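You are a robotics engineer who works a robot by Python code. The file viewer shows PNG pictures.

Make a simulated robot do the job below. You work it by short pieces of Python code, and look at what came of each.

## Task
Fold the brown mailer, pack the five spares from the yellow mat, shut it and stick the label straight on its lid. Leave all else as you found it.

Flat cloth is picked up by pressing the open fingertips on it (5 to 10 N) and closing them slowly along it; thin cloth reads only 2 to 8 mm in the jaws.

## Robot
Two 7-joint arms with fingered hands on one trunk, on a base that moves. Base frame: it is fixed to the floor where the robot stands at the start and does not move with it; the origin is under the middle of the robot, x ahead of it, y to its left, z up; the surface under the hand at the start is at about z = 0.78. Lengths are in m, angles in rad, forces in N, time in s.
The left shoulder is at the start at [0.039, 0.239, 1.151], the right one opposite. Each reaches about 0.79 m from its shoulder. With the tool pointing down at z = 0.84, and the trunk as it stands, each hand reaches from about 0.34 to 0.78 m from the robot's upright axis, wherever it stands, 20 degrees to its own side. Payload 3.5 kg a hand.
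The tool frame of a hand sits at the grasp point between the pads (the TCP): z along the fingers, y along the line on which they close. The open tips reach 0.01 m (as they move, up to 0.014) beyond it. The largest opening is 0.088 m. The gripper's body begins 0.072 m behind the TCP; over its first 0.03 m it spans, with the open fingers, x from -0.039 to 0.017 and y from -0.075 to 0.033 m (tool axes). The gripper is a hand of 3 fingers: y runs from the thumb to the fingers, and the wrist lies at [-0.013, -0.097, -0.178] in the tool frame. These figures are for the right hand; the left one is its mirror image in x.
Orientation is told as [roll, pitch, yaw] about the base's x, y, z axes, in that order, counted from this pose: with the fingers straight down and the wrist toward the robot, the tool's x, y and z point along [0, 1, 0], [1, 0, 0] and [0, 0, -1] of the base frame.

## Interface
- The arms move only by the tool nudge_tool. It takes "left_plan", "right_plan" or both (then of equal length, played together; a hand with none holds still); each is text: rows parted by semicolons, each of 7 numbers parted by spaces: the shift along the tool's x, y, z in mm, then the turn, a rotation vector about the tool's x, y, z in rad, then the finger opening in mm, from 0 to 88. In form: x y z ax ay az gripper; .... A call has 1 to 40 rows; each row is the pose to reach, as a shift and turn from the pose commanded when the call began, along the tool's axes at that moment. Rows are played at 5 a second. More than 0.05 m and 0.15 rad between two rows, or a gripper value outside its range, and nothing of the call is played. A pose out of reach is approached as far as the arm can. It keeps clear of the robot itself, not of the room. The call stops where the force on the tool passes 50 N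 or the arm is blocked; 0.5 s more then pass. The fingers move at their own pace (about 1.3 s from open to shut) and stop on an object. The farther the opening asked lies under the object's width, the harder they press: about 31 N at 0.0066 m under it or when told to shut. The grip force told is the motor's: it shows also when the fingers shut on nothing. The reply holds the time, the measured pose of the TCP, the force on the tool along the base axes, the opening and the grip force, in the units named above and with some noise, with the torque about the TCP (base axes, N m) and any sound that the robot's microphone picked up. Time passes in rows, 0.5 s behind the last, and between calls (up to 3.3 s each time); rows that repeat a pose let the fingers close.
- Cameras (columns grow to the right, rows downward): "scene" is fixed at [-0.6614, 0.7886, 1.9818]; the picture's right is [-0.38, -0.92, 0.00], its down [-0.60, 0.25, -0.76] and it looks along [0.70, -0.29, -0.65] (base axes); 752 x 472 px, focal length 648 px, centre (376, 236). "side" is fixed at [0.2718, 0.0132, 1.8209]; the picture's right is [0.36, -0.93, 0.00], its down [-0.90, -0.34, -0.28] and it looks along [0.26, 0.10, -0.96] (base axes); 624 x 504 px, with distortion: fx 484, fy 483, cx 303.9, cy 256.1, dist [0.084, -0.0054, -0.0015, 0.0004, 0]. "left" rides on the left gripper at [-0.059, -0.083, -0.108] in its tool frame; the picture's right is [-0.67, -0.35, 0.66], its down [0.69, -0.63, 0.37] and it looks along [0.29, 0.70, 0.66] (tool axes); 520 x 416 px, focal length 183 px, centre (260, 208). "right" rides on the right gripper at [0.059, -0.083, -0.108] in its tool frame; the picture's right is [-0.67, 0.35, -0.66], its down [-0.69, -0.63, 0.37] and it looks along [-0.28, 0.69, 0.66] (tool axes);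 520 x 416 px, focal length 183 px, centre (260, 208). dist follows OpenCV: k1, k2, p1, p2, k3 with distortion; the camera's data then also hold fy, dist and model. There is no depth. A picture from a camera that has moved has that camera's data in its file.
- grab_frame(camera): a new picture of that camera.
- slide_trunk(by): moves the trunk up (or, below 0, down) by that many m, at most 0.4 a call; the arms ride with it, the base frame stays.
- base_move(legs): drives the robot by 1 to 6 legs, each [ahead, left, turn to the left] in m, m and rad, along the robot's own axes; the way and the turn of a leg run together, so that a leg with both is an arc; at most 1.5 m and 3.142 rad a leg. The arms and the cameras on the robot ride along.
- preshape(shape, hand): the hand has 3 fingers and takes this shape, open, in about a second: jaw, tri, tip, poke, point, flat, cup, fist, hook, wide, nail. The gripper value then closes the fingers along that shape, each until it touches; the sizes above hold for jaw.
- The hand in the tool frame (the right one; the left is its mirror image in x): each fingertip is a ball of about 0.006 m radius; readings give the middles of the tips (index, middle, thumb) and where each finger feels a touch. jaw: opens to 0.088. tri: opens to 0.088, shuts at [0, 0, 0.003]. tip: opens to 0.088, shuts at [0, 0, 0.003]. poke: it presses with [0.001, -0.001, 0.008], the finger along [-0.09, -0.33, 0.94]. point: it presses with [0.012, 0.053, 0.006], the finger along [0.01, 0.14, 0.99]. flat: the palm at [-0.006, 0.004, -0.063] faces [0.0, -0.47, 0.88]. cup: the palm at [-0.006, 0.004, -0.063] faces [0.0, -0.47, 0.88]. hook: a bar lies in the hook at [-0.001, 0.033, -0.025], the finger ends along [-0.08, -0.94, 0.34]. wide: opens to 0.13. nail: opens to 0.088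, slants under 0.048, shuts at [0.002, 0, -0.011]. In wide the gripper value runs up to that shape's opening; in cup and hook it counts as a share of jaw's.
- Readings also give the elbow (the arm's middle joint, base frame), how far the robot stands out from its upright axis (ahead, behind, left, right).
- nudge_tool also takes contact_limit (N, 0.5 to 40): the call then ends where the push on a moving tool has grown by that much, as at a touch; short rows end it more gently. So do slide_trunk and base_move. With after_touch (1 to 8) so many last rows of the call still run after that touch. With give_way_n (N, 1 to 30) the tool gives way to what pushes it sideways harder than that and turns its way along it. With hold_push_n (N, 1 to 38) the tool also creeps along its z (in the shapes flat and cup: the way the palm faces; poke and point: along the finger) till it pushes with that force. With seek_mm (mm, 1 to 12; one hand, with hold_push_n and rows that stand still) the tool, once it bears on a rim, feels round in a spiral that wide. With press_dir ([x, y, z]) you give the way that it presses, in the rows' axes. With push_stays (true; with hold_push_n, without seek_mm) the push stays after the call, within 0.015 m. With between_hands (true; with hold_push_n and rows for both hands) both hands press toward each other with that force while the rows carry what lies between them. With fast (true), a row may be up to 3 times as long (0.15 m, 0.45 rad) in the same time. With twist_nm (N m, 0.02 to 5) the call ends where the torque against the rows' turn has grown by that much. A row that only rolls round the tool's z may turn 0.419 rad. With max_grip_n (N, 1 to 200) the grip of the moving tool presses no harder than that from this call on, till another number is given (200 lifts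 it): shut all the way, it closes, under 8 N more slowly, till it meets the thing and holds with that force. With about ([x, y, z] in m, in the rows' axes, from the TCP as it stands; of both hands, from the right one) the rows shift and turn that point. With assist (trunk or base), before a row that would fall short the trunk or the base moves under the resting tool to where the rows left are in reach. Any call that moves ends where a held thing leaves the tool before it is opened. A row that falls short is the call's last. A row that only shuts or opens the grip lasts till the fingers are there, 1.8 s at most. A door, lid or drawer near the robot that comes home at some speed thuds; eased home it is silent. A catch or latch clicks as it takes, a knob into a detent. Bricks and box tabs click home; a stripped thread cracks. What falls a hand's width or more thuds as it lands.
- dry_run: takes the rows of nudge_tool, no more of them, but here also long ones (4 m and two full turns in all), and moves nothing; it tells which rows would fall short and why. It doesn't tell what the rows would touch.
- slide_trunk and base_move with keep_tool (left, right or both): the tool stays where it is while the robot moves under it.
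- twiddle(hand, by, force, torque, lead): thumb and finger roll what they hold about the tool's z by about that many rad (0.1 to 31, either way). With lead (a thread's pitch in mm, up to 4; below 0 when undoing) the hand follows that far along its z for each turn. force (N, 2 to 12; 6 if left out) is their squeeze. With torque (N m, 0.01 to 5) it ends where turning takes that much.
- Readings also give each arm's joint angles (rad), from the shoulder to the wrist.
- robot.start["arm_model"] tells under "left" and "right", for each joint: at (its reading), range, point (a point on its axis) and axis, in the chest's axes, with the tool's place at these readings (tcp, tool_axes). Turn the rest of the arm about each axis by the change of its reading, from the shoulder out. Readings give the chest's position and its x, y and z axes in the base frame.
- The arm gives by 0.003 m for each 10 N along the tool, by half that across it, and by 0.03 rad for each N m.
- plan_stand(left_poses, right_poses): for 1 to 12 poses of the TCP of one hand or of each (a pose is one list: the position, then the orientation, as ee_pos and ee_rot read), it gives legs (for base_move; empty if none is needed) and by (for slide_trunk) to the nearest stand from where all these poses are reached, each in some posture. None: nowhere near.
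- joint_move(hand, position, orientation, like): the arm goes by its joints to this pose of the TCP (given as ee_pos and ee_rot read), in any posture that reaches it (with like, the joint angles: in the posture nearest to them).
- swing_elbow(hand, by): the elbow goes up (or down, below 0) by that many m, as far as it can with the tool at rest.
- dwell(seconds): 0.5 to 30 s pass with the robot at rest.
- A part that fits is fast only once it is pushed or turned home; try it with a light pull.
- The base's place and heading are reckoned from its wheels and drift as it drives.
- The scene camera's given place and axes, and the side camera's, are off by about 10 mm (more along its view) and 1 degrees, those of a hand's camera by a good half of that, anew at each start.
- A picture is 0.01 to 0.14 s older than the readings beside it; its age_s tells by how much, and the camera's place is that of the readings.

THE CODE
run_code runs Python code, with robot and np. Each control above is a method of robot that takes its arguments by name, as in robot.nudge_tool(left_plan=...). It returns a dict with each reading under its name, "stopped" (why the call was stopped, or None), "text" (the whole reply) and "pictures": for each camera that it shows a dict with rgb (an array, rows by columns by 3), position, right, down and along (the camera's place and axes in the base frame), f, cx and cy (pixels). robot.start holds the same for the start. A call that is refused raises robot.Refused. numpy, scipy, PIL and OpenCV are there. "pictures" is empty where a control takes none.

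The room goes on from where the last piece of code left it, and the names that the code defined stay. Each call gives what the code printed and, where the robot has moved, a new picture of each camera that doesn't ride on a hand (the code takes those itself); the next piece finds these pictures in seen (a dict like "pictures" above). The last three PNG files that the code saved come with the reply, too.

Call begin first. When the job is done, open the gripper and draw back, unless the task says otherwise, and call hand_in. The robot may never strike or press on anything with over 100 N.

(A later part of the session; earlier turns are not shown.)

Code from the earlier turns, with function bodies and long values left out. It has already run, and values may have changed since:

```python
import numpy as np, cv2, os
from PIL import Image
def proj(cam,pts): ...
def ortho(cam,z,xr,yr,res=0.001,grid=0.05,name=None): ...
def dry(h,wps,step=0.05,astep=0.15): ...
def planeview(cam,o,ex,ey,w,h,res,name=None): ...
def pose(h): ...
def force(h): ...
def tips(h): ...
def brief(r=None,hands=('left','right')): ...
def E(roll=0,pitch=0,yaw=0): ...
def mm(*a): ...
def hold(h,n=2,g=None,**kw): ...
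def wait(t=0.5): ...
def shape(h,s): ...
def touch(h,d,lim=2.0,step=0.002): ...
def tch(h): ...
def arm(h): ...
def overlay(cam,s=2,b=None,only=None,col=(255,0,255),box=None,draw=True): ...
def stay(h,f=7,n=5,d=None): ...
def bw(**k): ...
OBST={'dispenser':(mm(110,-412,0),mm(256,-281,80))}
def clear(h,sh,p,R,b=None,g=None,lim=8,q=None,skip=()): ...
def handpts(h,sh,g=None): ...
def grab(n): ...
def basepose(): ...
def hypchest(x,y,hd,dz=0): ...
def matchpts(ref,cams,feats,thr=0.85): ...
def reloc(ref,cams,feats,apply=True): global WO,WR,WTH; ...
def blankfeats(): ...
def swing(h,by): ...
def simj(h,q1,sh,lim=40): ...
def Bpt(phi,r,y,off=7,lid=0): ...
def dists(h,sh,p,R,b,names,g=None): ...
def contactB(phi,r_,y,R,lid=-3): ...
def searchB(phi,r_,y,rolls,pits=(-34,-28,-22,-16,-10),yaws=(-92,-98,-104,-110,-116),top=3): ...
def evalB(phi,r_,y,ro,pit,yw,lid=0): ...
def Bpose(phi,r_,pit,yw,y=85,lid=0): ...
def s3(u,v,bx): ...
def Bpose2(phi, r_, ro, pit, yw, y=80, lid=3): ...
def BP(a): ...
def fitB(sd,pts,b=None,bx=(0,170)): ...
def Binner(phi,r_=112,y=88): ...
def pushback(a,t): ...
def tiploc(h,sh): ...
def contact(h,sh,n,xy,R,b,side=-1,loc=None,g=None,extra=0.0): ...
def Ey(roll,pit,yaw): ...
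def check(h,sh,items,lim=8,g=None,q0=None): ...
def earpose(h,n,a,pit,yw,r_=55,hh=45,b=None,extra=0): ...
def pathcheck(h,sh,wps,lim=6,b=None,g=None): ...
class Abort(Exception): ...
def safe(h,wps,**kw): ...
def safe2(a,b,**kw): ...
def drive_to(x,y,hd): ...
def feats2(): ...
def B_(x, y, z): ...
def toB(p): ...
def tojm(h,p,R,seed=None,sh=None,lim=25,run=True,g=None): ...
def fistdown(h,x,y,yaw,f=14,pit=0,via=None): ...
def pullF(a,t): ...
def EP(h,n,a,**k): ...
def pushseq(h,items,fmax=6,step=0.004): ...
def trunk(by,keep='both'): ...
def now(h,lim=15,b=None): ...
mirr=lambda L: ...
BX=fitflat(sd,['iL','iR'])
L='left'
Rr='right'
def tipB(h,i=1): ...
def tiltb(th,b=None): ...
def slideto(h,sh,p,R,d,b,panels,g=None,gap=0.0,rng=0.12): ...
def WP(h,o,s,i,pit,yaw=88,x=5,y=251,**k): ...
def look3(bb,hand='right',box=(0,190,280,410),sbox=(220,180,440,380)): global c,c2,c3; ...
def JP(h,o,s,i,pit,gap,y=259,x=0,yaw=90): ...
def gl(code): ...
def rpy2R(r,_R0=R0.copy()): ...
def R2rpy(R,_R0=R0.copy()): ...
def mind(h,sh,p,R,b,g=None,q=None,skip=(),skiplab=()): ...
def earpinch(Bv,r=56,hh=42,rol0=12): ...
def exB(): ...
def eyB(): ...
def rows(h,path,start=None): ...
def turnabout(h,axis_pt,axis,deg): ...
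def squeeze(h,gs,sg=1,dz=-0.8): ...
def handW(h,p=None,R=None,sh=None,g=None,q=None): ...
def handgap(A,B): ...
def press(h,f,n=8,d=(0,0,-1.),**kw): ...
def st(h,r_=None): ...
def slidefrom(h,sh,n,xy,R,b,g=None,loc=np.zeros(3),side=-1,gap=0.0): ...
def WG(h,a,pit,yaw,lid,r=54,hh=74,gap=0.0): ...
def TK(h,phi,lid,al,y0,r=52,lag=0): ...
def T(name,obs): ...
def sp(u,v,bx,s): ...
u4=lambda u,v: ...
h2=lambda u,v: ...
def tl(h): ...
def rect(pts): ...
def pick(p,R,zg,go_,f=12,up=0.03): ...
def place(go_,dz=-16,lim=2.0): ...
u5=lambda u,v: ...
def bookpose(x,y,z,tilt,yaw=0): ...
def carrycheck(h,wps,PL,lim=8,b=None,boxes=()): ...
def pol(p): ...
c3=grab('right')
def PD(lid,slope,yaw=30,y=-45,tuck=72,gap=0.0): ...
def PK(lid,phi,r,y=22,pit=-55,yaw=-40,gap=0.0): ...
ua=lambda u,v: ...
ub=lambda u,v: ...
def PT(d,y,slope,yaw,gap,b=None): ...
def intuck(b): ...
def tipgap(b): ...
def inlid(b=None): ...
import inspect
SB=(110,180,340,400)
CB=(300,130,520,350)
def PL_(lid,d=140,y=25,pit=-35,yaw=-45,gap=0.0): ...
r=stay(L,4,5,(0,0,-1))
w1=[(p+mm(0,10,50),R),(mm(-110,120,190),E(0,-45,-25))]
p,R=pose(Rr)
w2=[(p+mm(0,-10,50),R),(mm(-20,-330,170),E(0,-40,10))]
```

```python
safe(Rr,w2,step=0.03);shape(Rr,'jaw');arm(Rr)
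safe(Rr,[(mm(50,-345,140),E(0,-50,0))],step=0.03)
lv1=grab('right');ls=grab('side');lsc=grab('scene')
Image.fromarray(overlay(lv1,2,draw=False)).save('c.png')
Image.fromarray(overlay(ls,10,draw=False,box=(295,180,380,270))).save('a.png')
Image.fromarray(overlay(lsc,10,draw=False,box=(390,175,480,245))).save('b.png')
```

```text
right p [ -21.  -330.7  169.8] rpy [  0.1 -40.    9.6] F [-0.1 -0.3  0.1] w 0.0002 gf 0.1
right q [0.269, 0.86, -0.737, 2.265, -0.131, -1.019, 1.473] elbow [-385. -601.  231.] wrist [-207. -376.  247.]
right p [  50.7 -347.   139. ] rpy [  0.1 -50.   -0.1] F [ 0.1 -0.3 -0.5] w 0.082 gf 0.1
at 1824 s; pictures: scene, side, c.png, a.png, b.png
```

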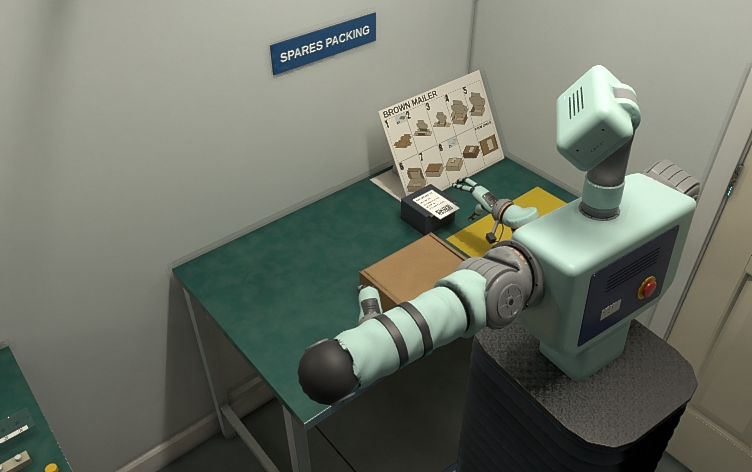

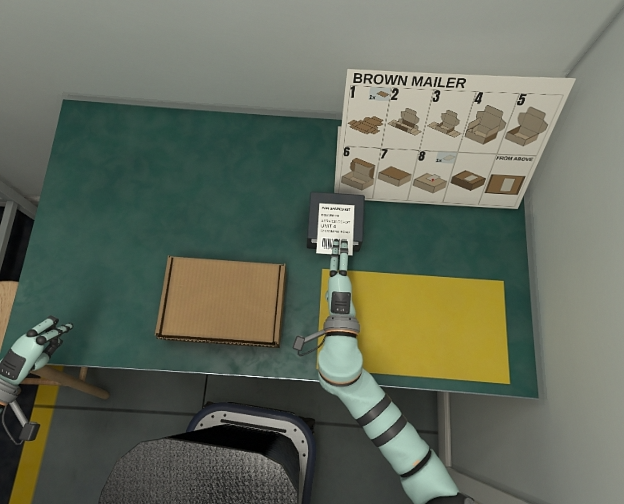

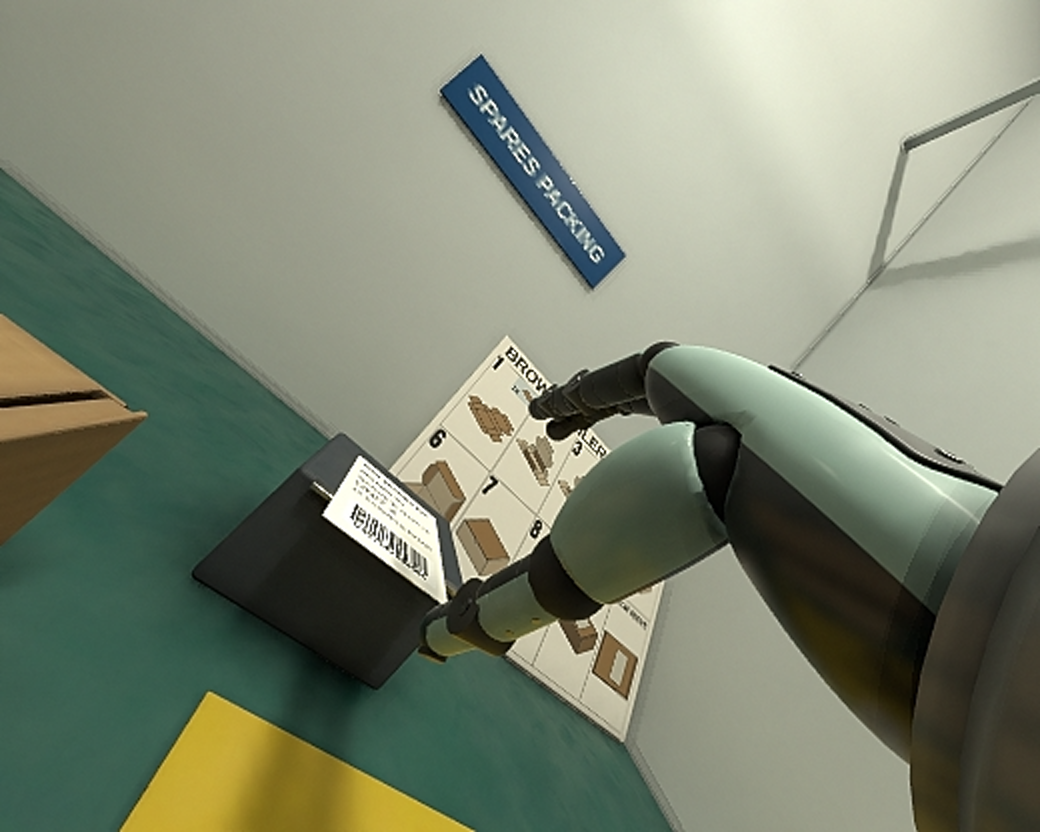

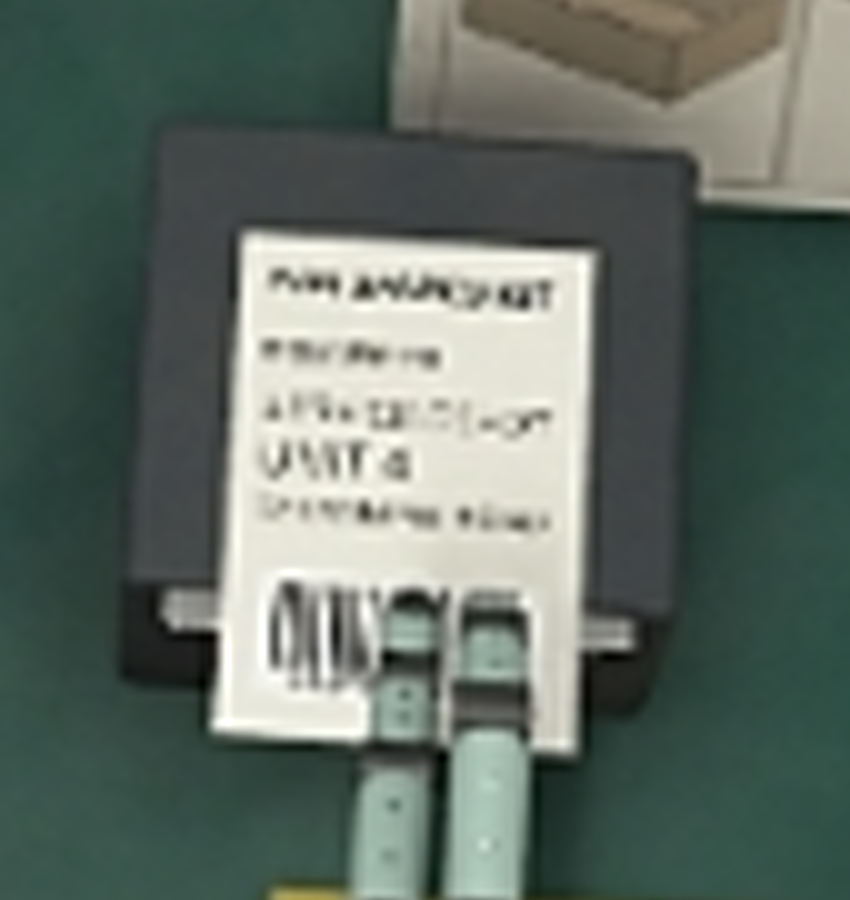

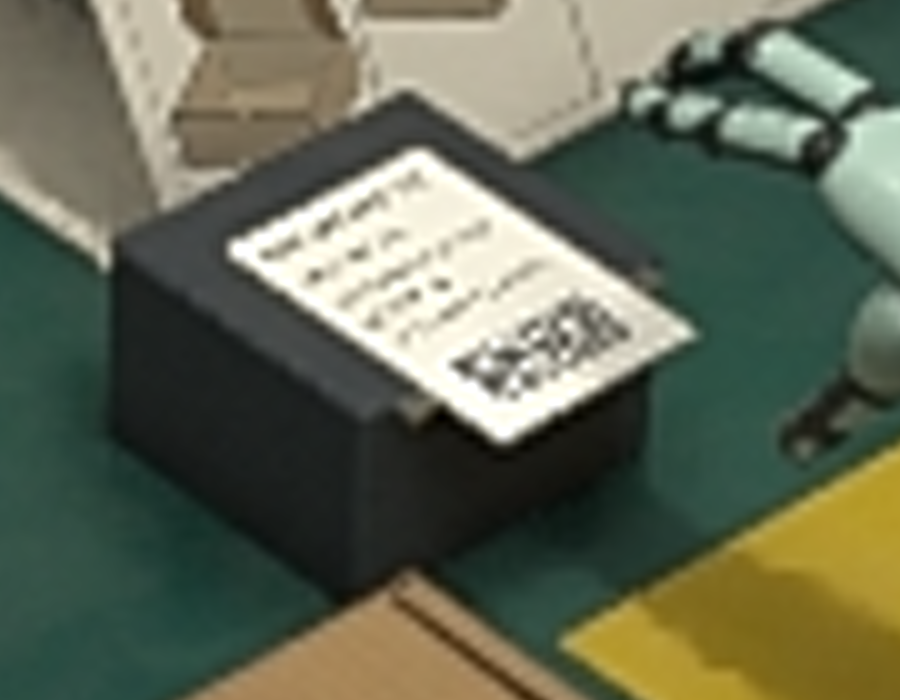

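```python
poses=[(mm(150,-400,170),E(0,-25,0)),(mm(70,-290,100),E(0,-60,-10))]
for w_ in poses: print(dry(Rr,[w_])[:100], clear(Rr,'jaw',*w_,g=88,lim=15))
safe(Rr,[(mm(60,-360,170),E(0,-45,0)),poses[0]],step=0.03);wait(0.6)
lv2=grab('right')
Image.fromarray(overlay(lv2,2,draw=False)).save('a.png')
def crop(cam,box,s,name): Image.fromarray(overlay(cam,s,draw=False,box=box)).save(name)
crop(lv1,(85,205,245,355),6,'b.png')
```

```text
every row is in reach
right fingertips at the last pose, as now bent (base frame): [[0.687, 0.037, 0 
every row is in reach
right fingertips at the last pose, as now bent (base frame): [[0.562, 0.108, 0 cam~lid:-16 wrist~oR:-7 wrist~F:-6 wrist~eFR:-5 bracket~lid:-4 wrist~sR:-4 wrist~iR:0 cam~tuck:7 ring~oR:8 ring~sR:8 wrist~lid:8 bracket~iR:9 bracket~sR:9 cam~wR:10 ring~F:11 wrist~tuck:11 bracket~wR:12 ring~eFR:12 wrist~wR:12 bracket~oR:13 bracket~eFR:14 cam~iR:14 cam~sR:14 ring~iR:14
right p [ 150.3 -398.8  170.8] rpy [ -0.1 -25.    0.2] F [-0.  -0.4  0.5] w 0.0821 gf 0.0
at 1826 s; pictures: scene, side, a.png, b.png
```

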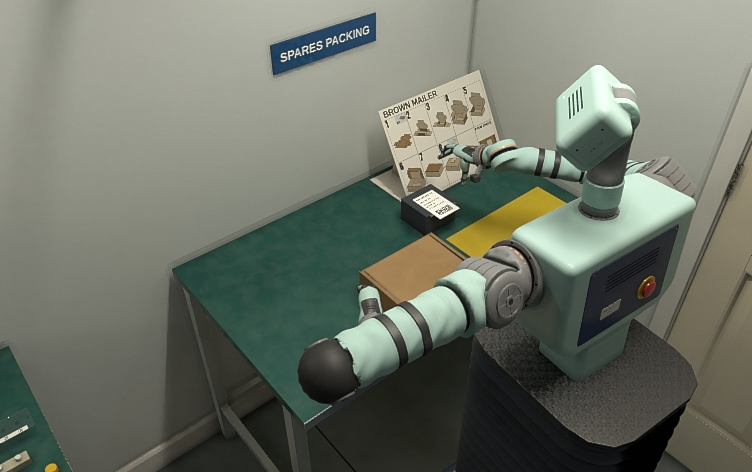

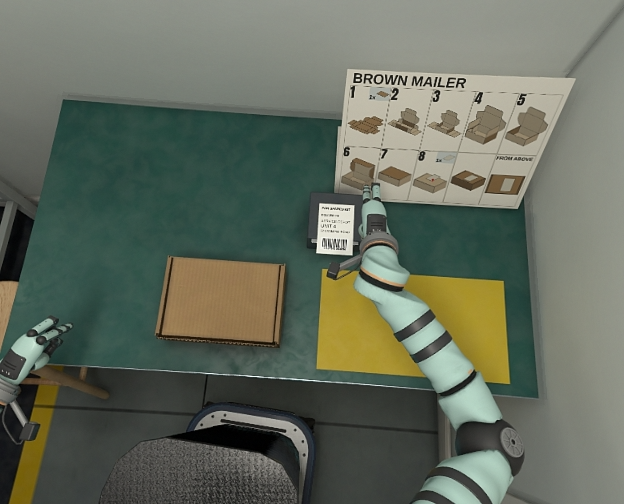

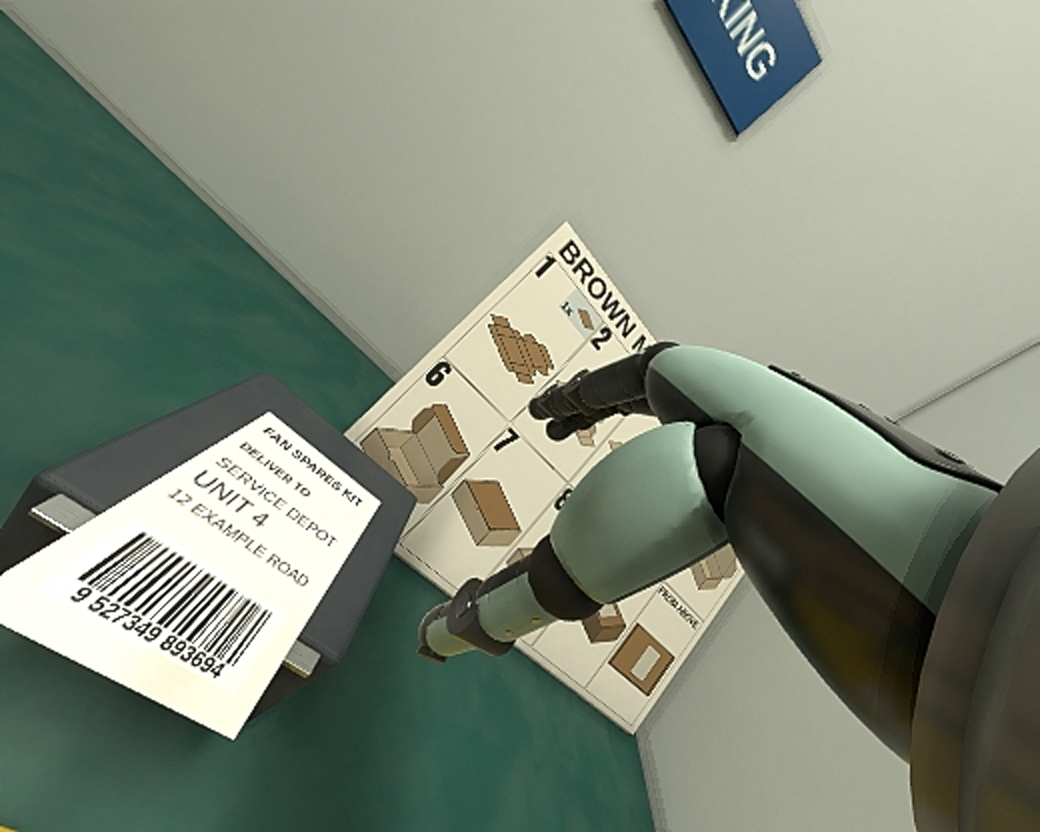

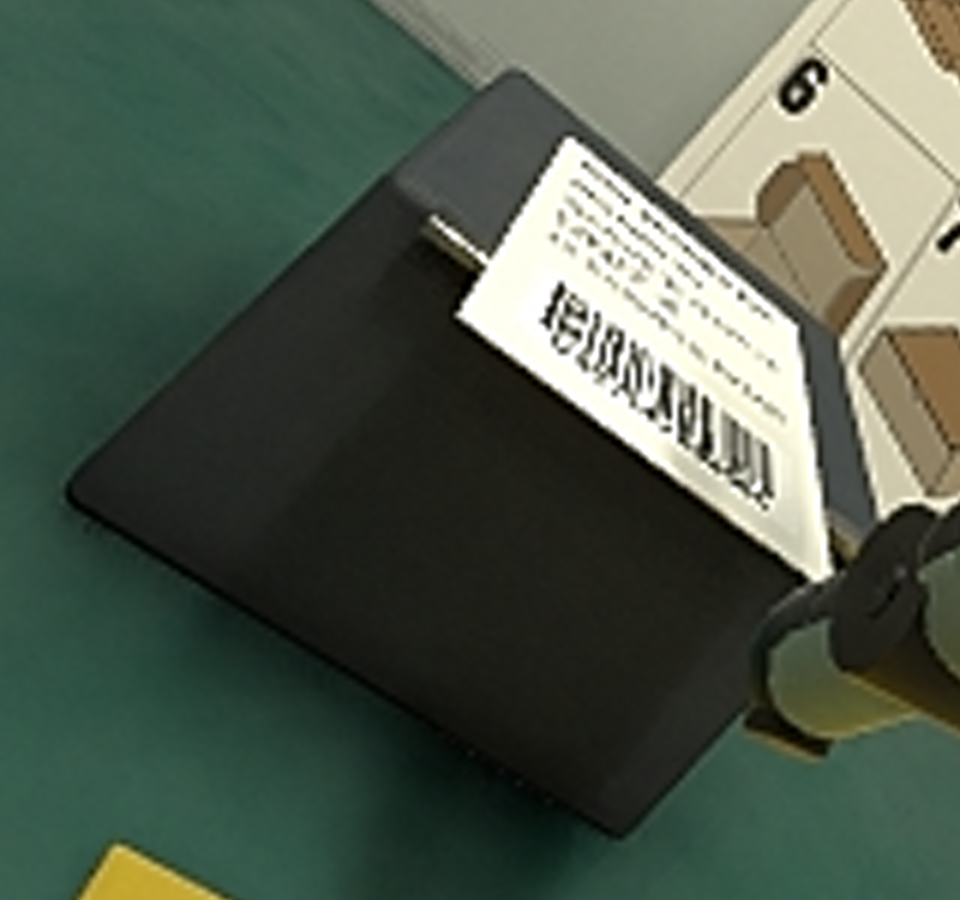

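```python
w_=[(mm(140,-480,170),E(0,-30,-10)),(mm(175,-625,140),E(0,-35,-22))]
print(dry(Rr,w_)[:200])
safe(Rr,w_,step=0.03);wait(0.6);arm(Rr)
lv3=grab('right');ls=grab('side');lsc=grab('scene')
Image.fromarray(overlay(lv3,2,draw=False)).save('a.png')
crop(ls,(295,180,380,270),10,'b.png')
```

```text
every row is in reach
right fingertips at the last pose, as now bent (base frame): [[0.777, -0.189, 0.948], [0.776, -0.203, 0.947], [0.695, -0.186, 0.892]]
right p [ 174.8 -625.5  140.2] rpy [  0.  -34.8 -21.9] F [-0.5 -0.9 -0.4] w 0.0821 gf 0.0
right q [0.649, 0.841, -0.55, 1.215, 0.035, -0.665, 1.424] elbow [-283. -591.  277.] wrist [   0. -570.  233.]
at 1829 s; pictures: scene, side, a.png, b.png
```

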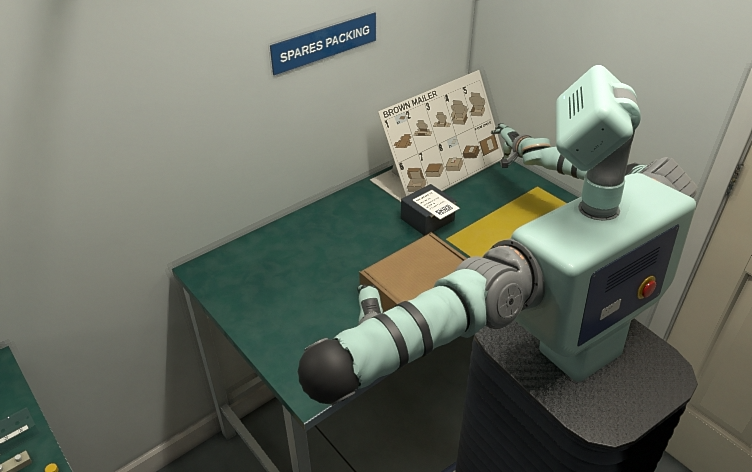

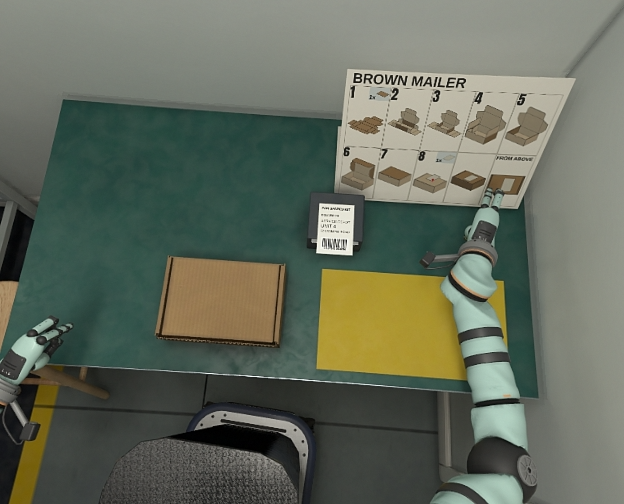

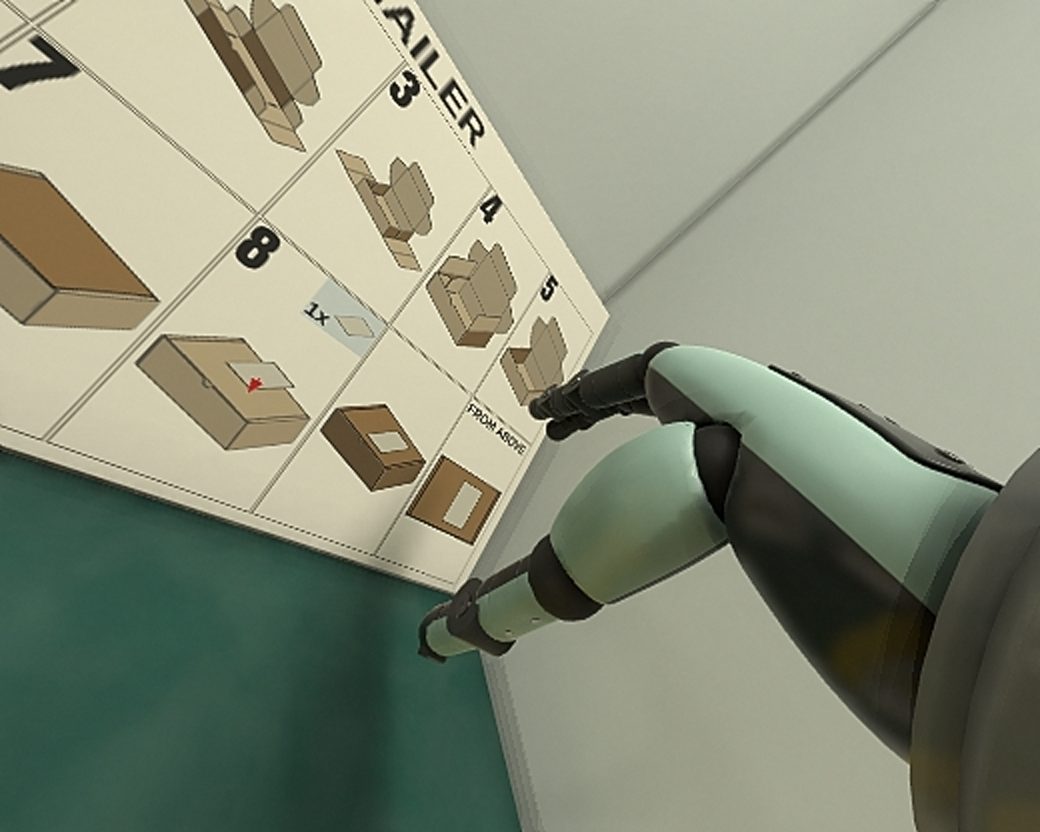

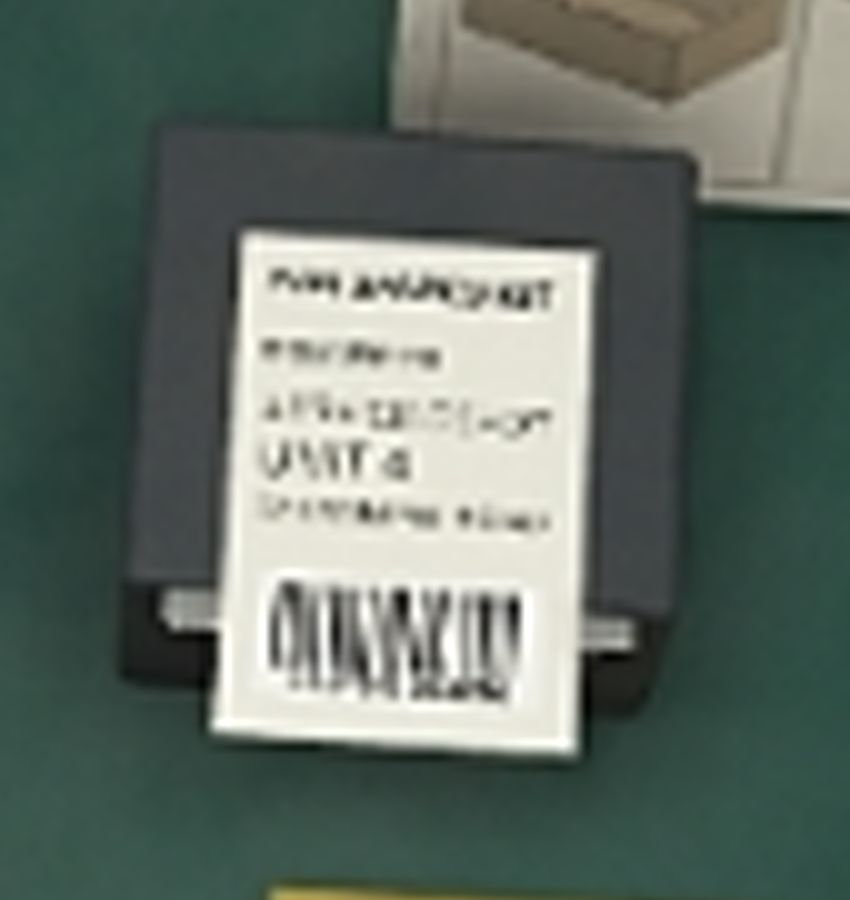

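```python
src=np.float32([h2(441,454),h2(501,491),h2(472,545),h2(407,514)])
dst=np.float32([[100,100],[100+3*245,100],[100+3*245,100+3*168],[100,100+3*168]])
Hm=cv2.getPerspectiveTransform(src,dst)
im=cv2.warpPerspective(lv3['rgb'],Hm,(935,704),flags=cv2.INTER_CUBIC);Image.fromarray(im).save('a.png')
crop(lv3,(55,130,265,290),6,'b.png')
sbx=(295,180);cbx=(390,175);b1=(85,205)
LB={}
LB['FL']=T('farL',[(ls,sp(241,231,sbx,10)),(lsc,sp(224,247,cbx,10)),(lv1,sp(568,137,b1,6)),(lv2,h2(269,411))])
LB['FR']=T('farR',[(ls,sp(598,251,sbx,10)),(lsc,sp(421,146,cbx,10)),(lv1,sp(798,326,b1,6)),(lv2,h2(381,502))])
LB['NL']=T('nearL',[(ls,sp(212,733,sbx,10)),(lsc,sp(505,447,cbx,10)),(lv1,sp(456,316,b1,6))])
LB['NR']=T('nearR',[(ls,sp(578,755,sbx,10)),(lsc,sp(699,335,cbx,10)),(lv2,h2(233,739))])
T('barL near top',[(ls,sp(164,627,sbx,10)),(lv1,sp(424,222,b1,6)),(lv2,h2(31,511))])
T('barR near top',[(ls,sp(634,648,sbx,10)),(lv2,h2(311,671))])
T('disp bottom L',[(ls,sp(118,682,sbx,10)),(lv1,sp(64,492,b1,6))])
T('disp top L',[(ls,sp(128,582,sbx,10)),(lv1,sp(392,178,b1,6)),(lv2,h2(36,477))])
print([np.linalg.norm(LB[a]-LB[b_])*1000 for a,b_ in (('FL','FR'),('NL','NR'),('FL','NL'),('FR','NR'))])
```

```text
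farL [ 208.  -305.4   75.3] 
farR [ 207.8 -382.4   75.4] 
nearL [  92.8 -305.7   74.1] [[np.float64(-0.0), np.float64(0.3)], [np.float64(-0.1), np.float64(-0.7)], [np.float64(-1.8), np.float64(0.9)]]
nearR [  94.4 -383.2   71.7] 
barL near top [ 117.2 -294.2   74.1] [[np.float64(0.1), np.float64(-0.4)], [np.float64(0.1), np.float64(-0.1)], [np.float64(-2.0), np.float64(1.1)]]
barR near top [ 117.4 -393.2   77.6] 
disp bottom L [ 126.2 -284.7    3. ] 
disp top L [ 126.6 -285.6   73. ] 
[np.float64(77.03328819473917), np.float64(77.59570638832697), np.float64(115.14394732694383), np.float64(113.42238475407089)]
at 1829 s; pictures: a.png, b.png
```

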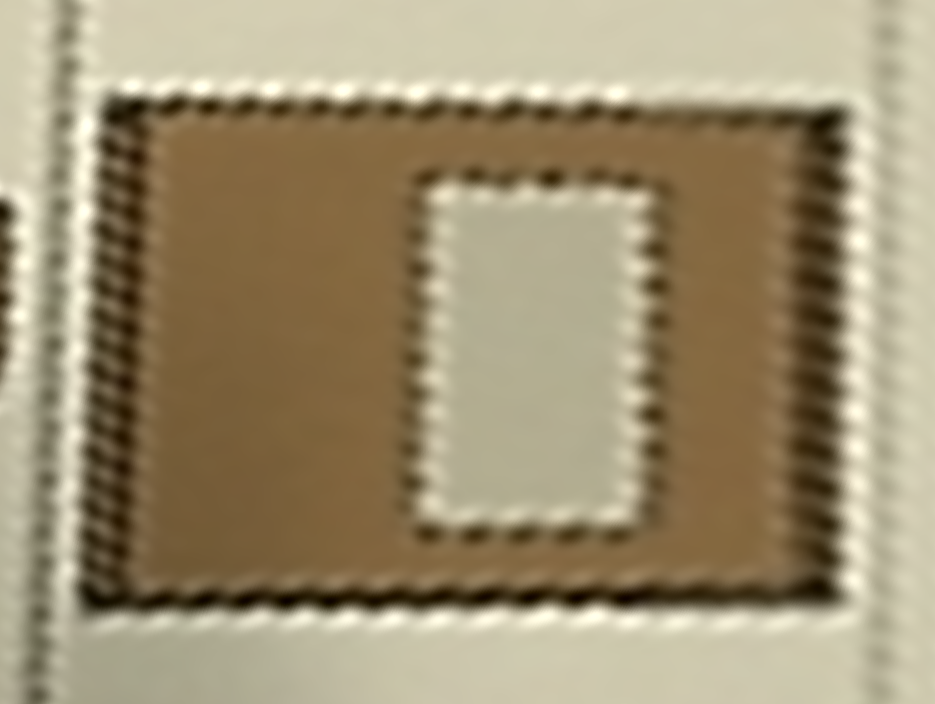

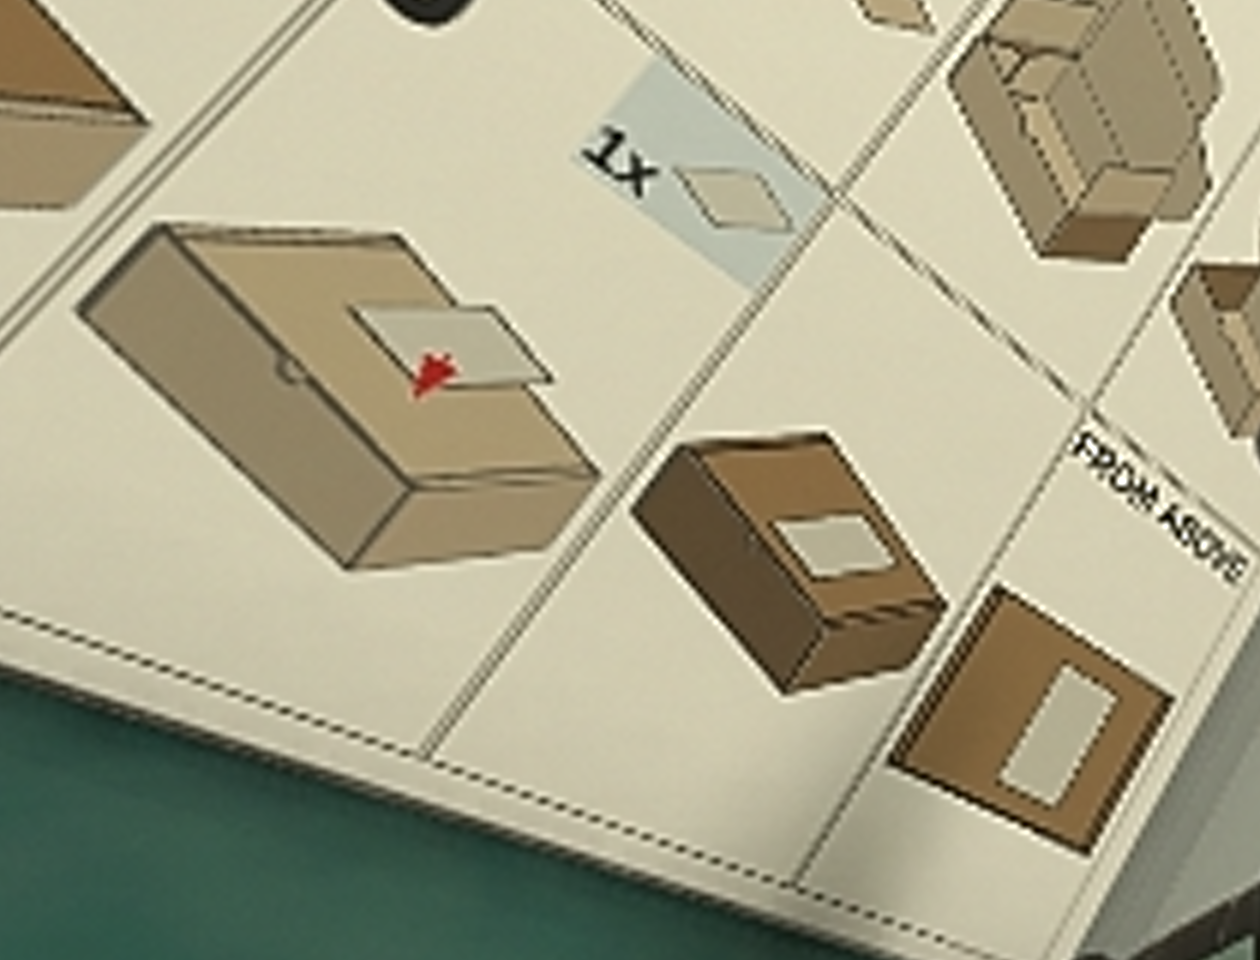

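```python
OBST.pop('stack',None);OBST.pop('rotor',None)
OBST['dispenser']=(mm(125,-405,0),mm(240,-283,75));OBST['bar']=(mm(117,-394,71),mm(126,-293,76))
Rl=E(0,-62,0)
wps=[(mm(100,-480,170),E(0,-40,-5),60),(mm(50,-360,130),E(0,-55,0),30),(mm(68,-343.5,74),Rl,30)]
print(dry(Rr,wps+[(mm(103,-343.5,73.5),Rl)])[:200])
print(pathcheck(Rr,'jaw',wps,lim=10,g=30))
for g_ in (30,0): print(clear(Rr,'jaw',mm(103,-343.5,73.5),Rl,g=g_,lim=25))
safe(Rr,wps,step=0.02);wait(0.6);arm(Rr);print(tl(Rr),np.round(tips(Rr)*1000,1))
lv4=grab('right');crop(lv4,(130,130,390,340),4,'a.png');crop(grab('scene'),(390,175,520,275),8,'b.png')
```

```text
every row is in reach
right fingertips at the last pose, as now bent (base frame): [[0.607, 0.071, 0.897], [0.612, 0.058, 0.897], [0.563, 0.053, 0.809]]
0
index2~bar:9 middle2~bar:9 index2~dispenser:13 middle2~dispenser:13 wrist~table:19 cam~oR:20 cam~eFR:22 index1~bar:22 thumb2~bar:22 middle1~bar:23 thumb2~dispenser:24
index2~bar:3 middle2~bar:3 thumb2~bar:9 index2~dispenser:11 middle2~dispenser:11 middle1~bar:15 index1~bar:16 thumb2~dispenser:17 wrist~table:19 cam~oR:20 cam~eFR:22 middle1~dispenser:22 index1~dispenser:23
right p [  69.2 -344.    74.8] rpy [ -0.2 -62.1   0.1] F [ 0.7 -0.4  0.1] w 0.0298 gf 0.2
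right q [0.241, 0.403, -0.651, 1.468, -1.524, -0.754, 2.353] elbow [-377. -487.  158.] wrist [-135. -357.   74.]
[[  5.4  21.1   2.9]
 [ -9.3  21.6   3.3]
 [ -0.4 -21.8   3.3]] [[  81.8 -338.7   92.2]
 [  82.3 -353.4   92.5]
 [  62.1 -344.5   54.1]]
at 1835 s; pictures: scene, side, a.png, b.png
```

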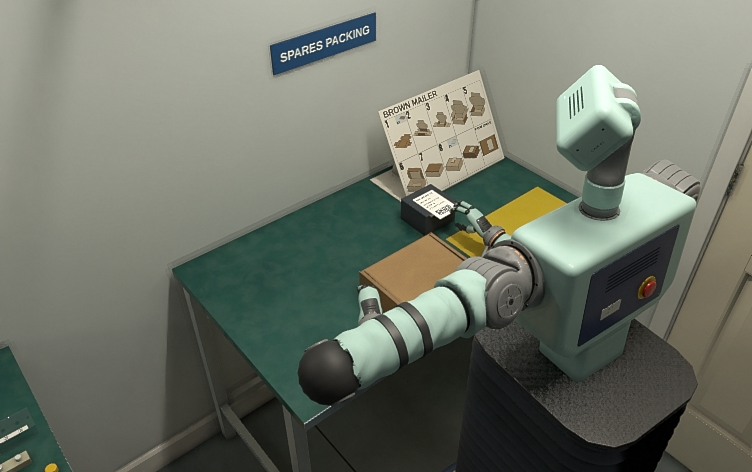

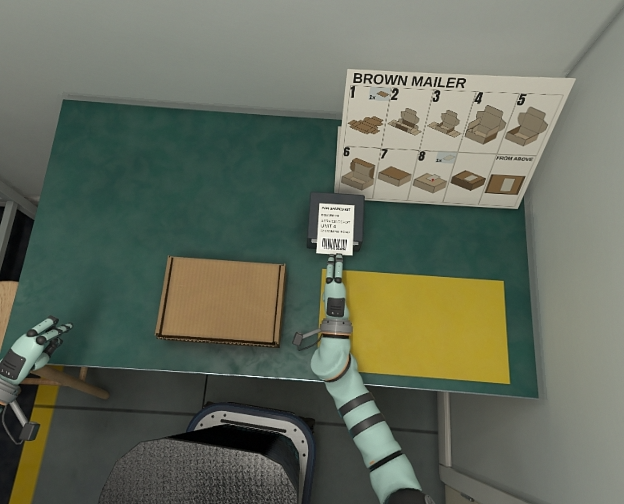

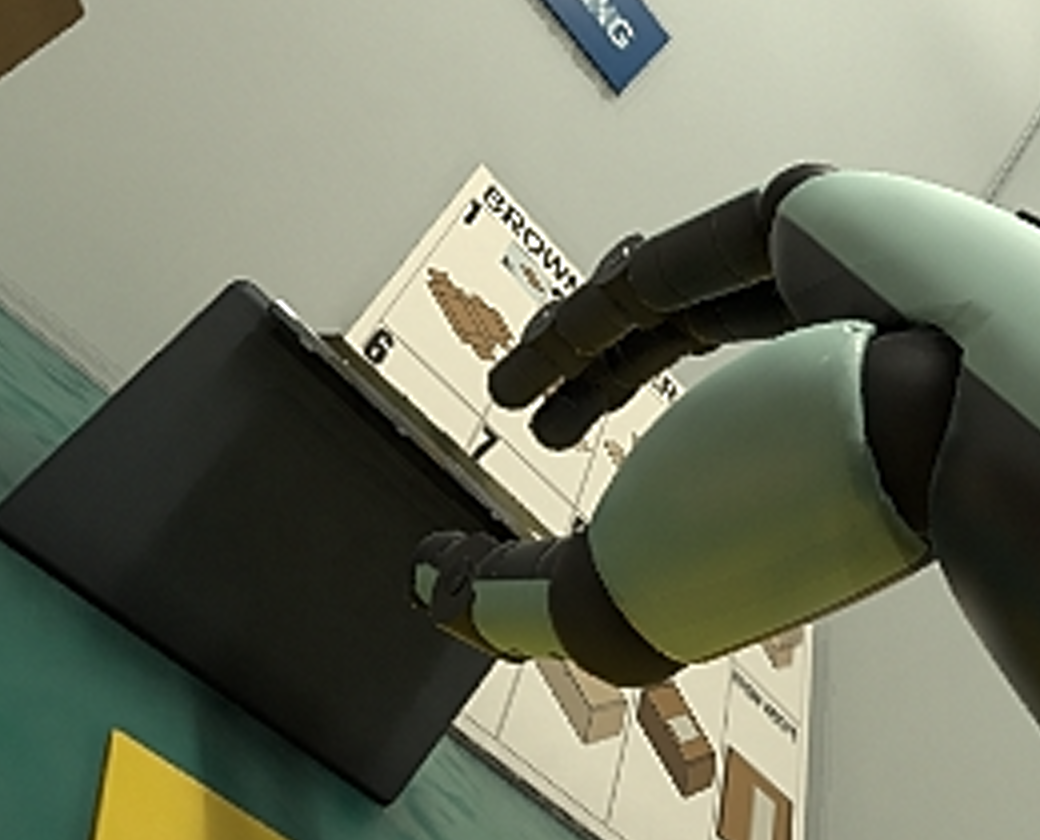

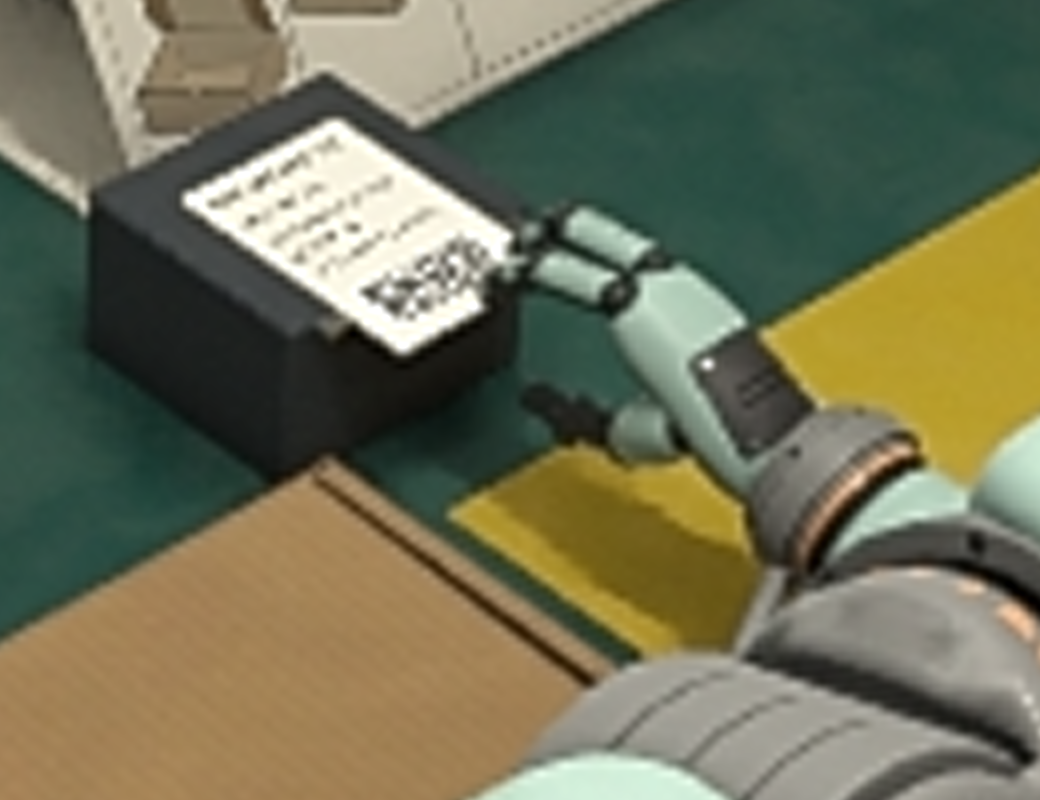

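```python
print([np.round(proj(lv4,LB[k])[0],1) for k in ('NL','NR')], sp(318,335,(130,130),4))
safe(Rr,[(mm(102.5,-343.5,75),Rl,30)],step=0.006,contact_limit=3)
safe(Rr,[(mm(102.5,-343.5,75),Rl,14)],step=0.006)
lv5=grab('right');crop(lv5,(130,130,390,340),4,'a.png');print(np.round(tips(Rr)*1000,1),tch(Rr))
crop(grab('side'),(295,180,380,290),9,'b.png')
```

```text
[array([212.8, 214.4]), array([271.6, 272.1])] (209.125, 213.375)
right p [ 103.2 -342.5   74.4] rpy [ -0.4 -62.2   0. ] F [-0.2 -0.1 -0.3] w 0.0298 gf 0.1
right p [ 101.6 -344.3   74.6] rpy [  0.3 -61.7   0. ] F [-0.6 -0.2 -0.5] w 0.0179 gf 0.1
[[ 111.  -338.5   86.8]
 [ 111.7 -353.3   86.3]
 [  96.2 -344.6   59.5]] None
at 1837 s; pictures: scene, side, a.png, b.png
```

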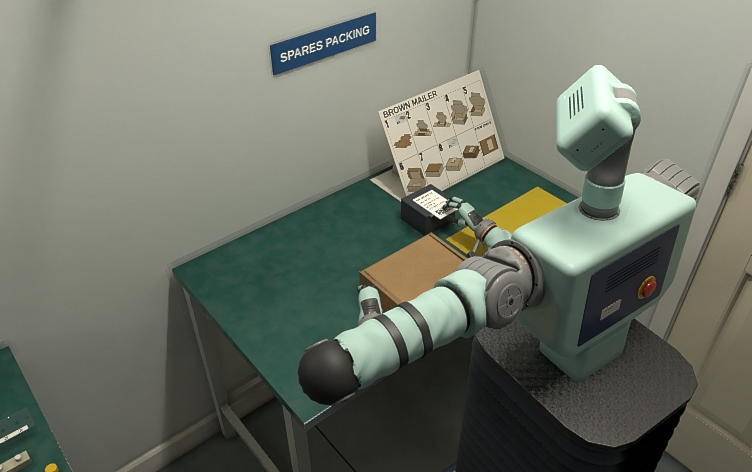

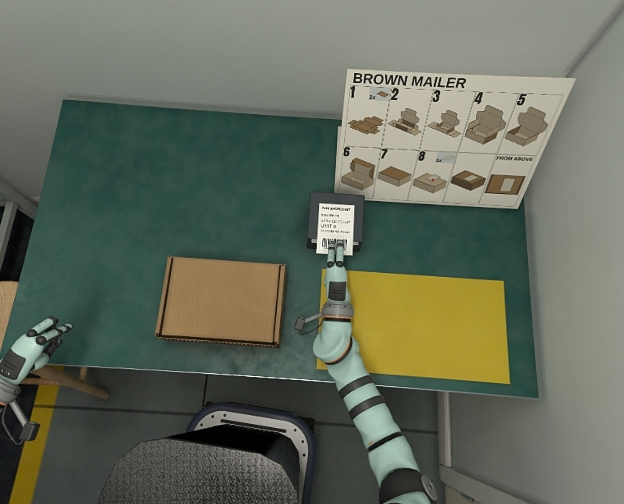

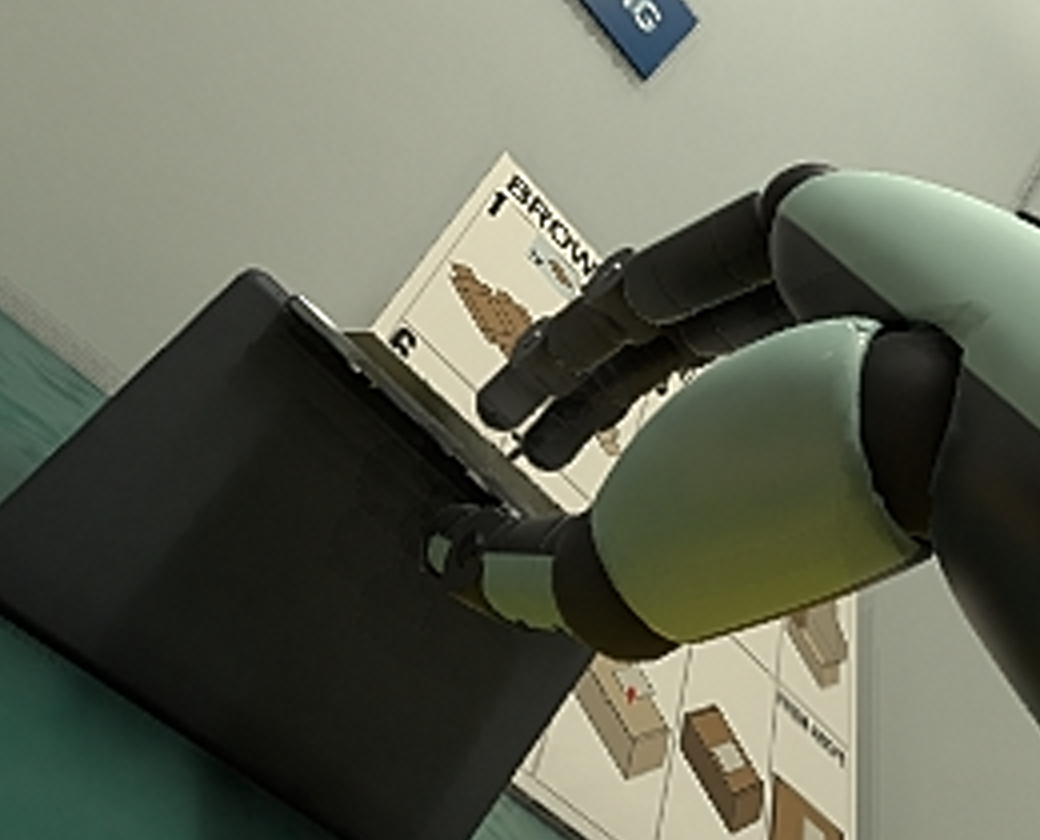

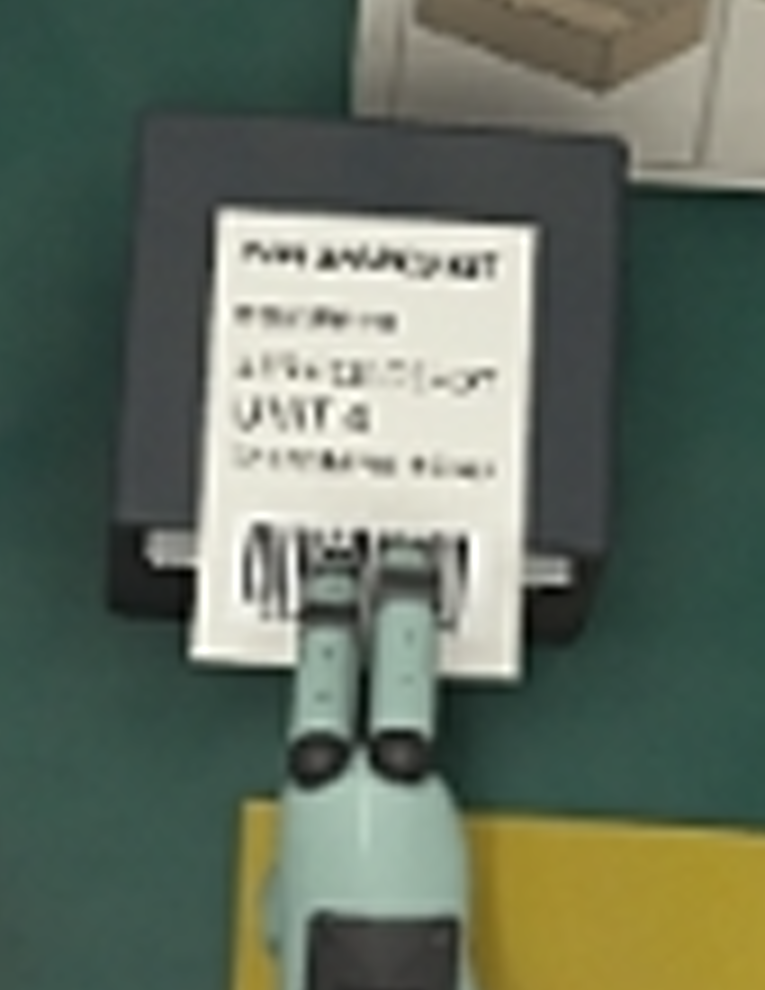

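```python
safe(Rr,[(mm(102.5,-343.5,76),Rl,14)],step=0.006)
r=hold(Rr,4,g=0,max_grip_n=8);brief(r,[Rr]);r=wait(0.6);brief(r,[Rr])
lv5=grab('right');crop(lv5,(130,130,390,340),4,'a.png');print(tl(Rr),np.round(tips(Rr)*1000,1),tch(Rr))
crop(grab('side'),(295,180,380,290),9,'b.png');crop(grab('scene'),(390,175,520,275),8,'c.png')
```

```text
right p [ 103.  -342.4   76.5] rpy [  0.7 -62.5  -0. ] F [ 0.6  0.6 -0.9] w 0.0133 gf 0.1
right p [ 103.3 -342.9   77.4] rpy [  0.3 -62.7   0. ] F [0.4 0.1 3.3] w 0.0 gf 7.6
right p [ 103.3 -342.9   77.4] rpy [  0.3 -62.7   0. ] F [ 0.7 -0.1  2.3] w 0.0 gf 7.6
[[ 6.   3.2  3.6]
 [-8.4  5.5  3.9]
 [-0.4 -7.2  1.7]] [[ 107.9 -336.9   78.6]
 [ 109.3 -351.3   80.5]
 [ 101.5 -343.3   70.2]] [[0.0062, 0.001, 0.0053], [-0.011, 0.0023, 0.0081], [0.0008, -0.0068, -0.0083]]
at 1840 s; pictures: scene, side, a.png, b.png, c.png
```

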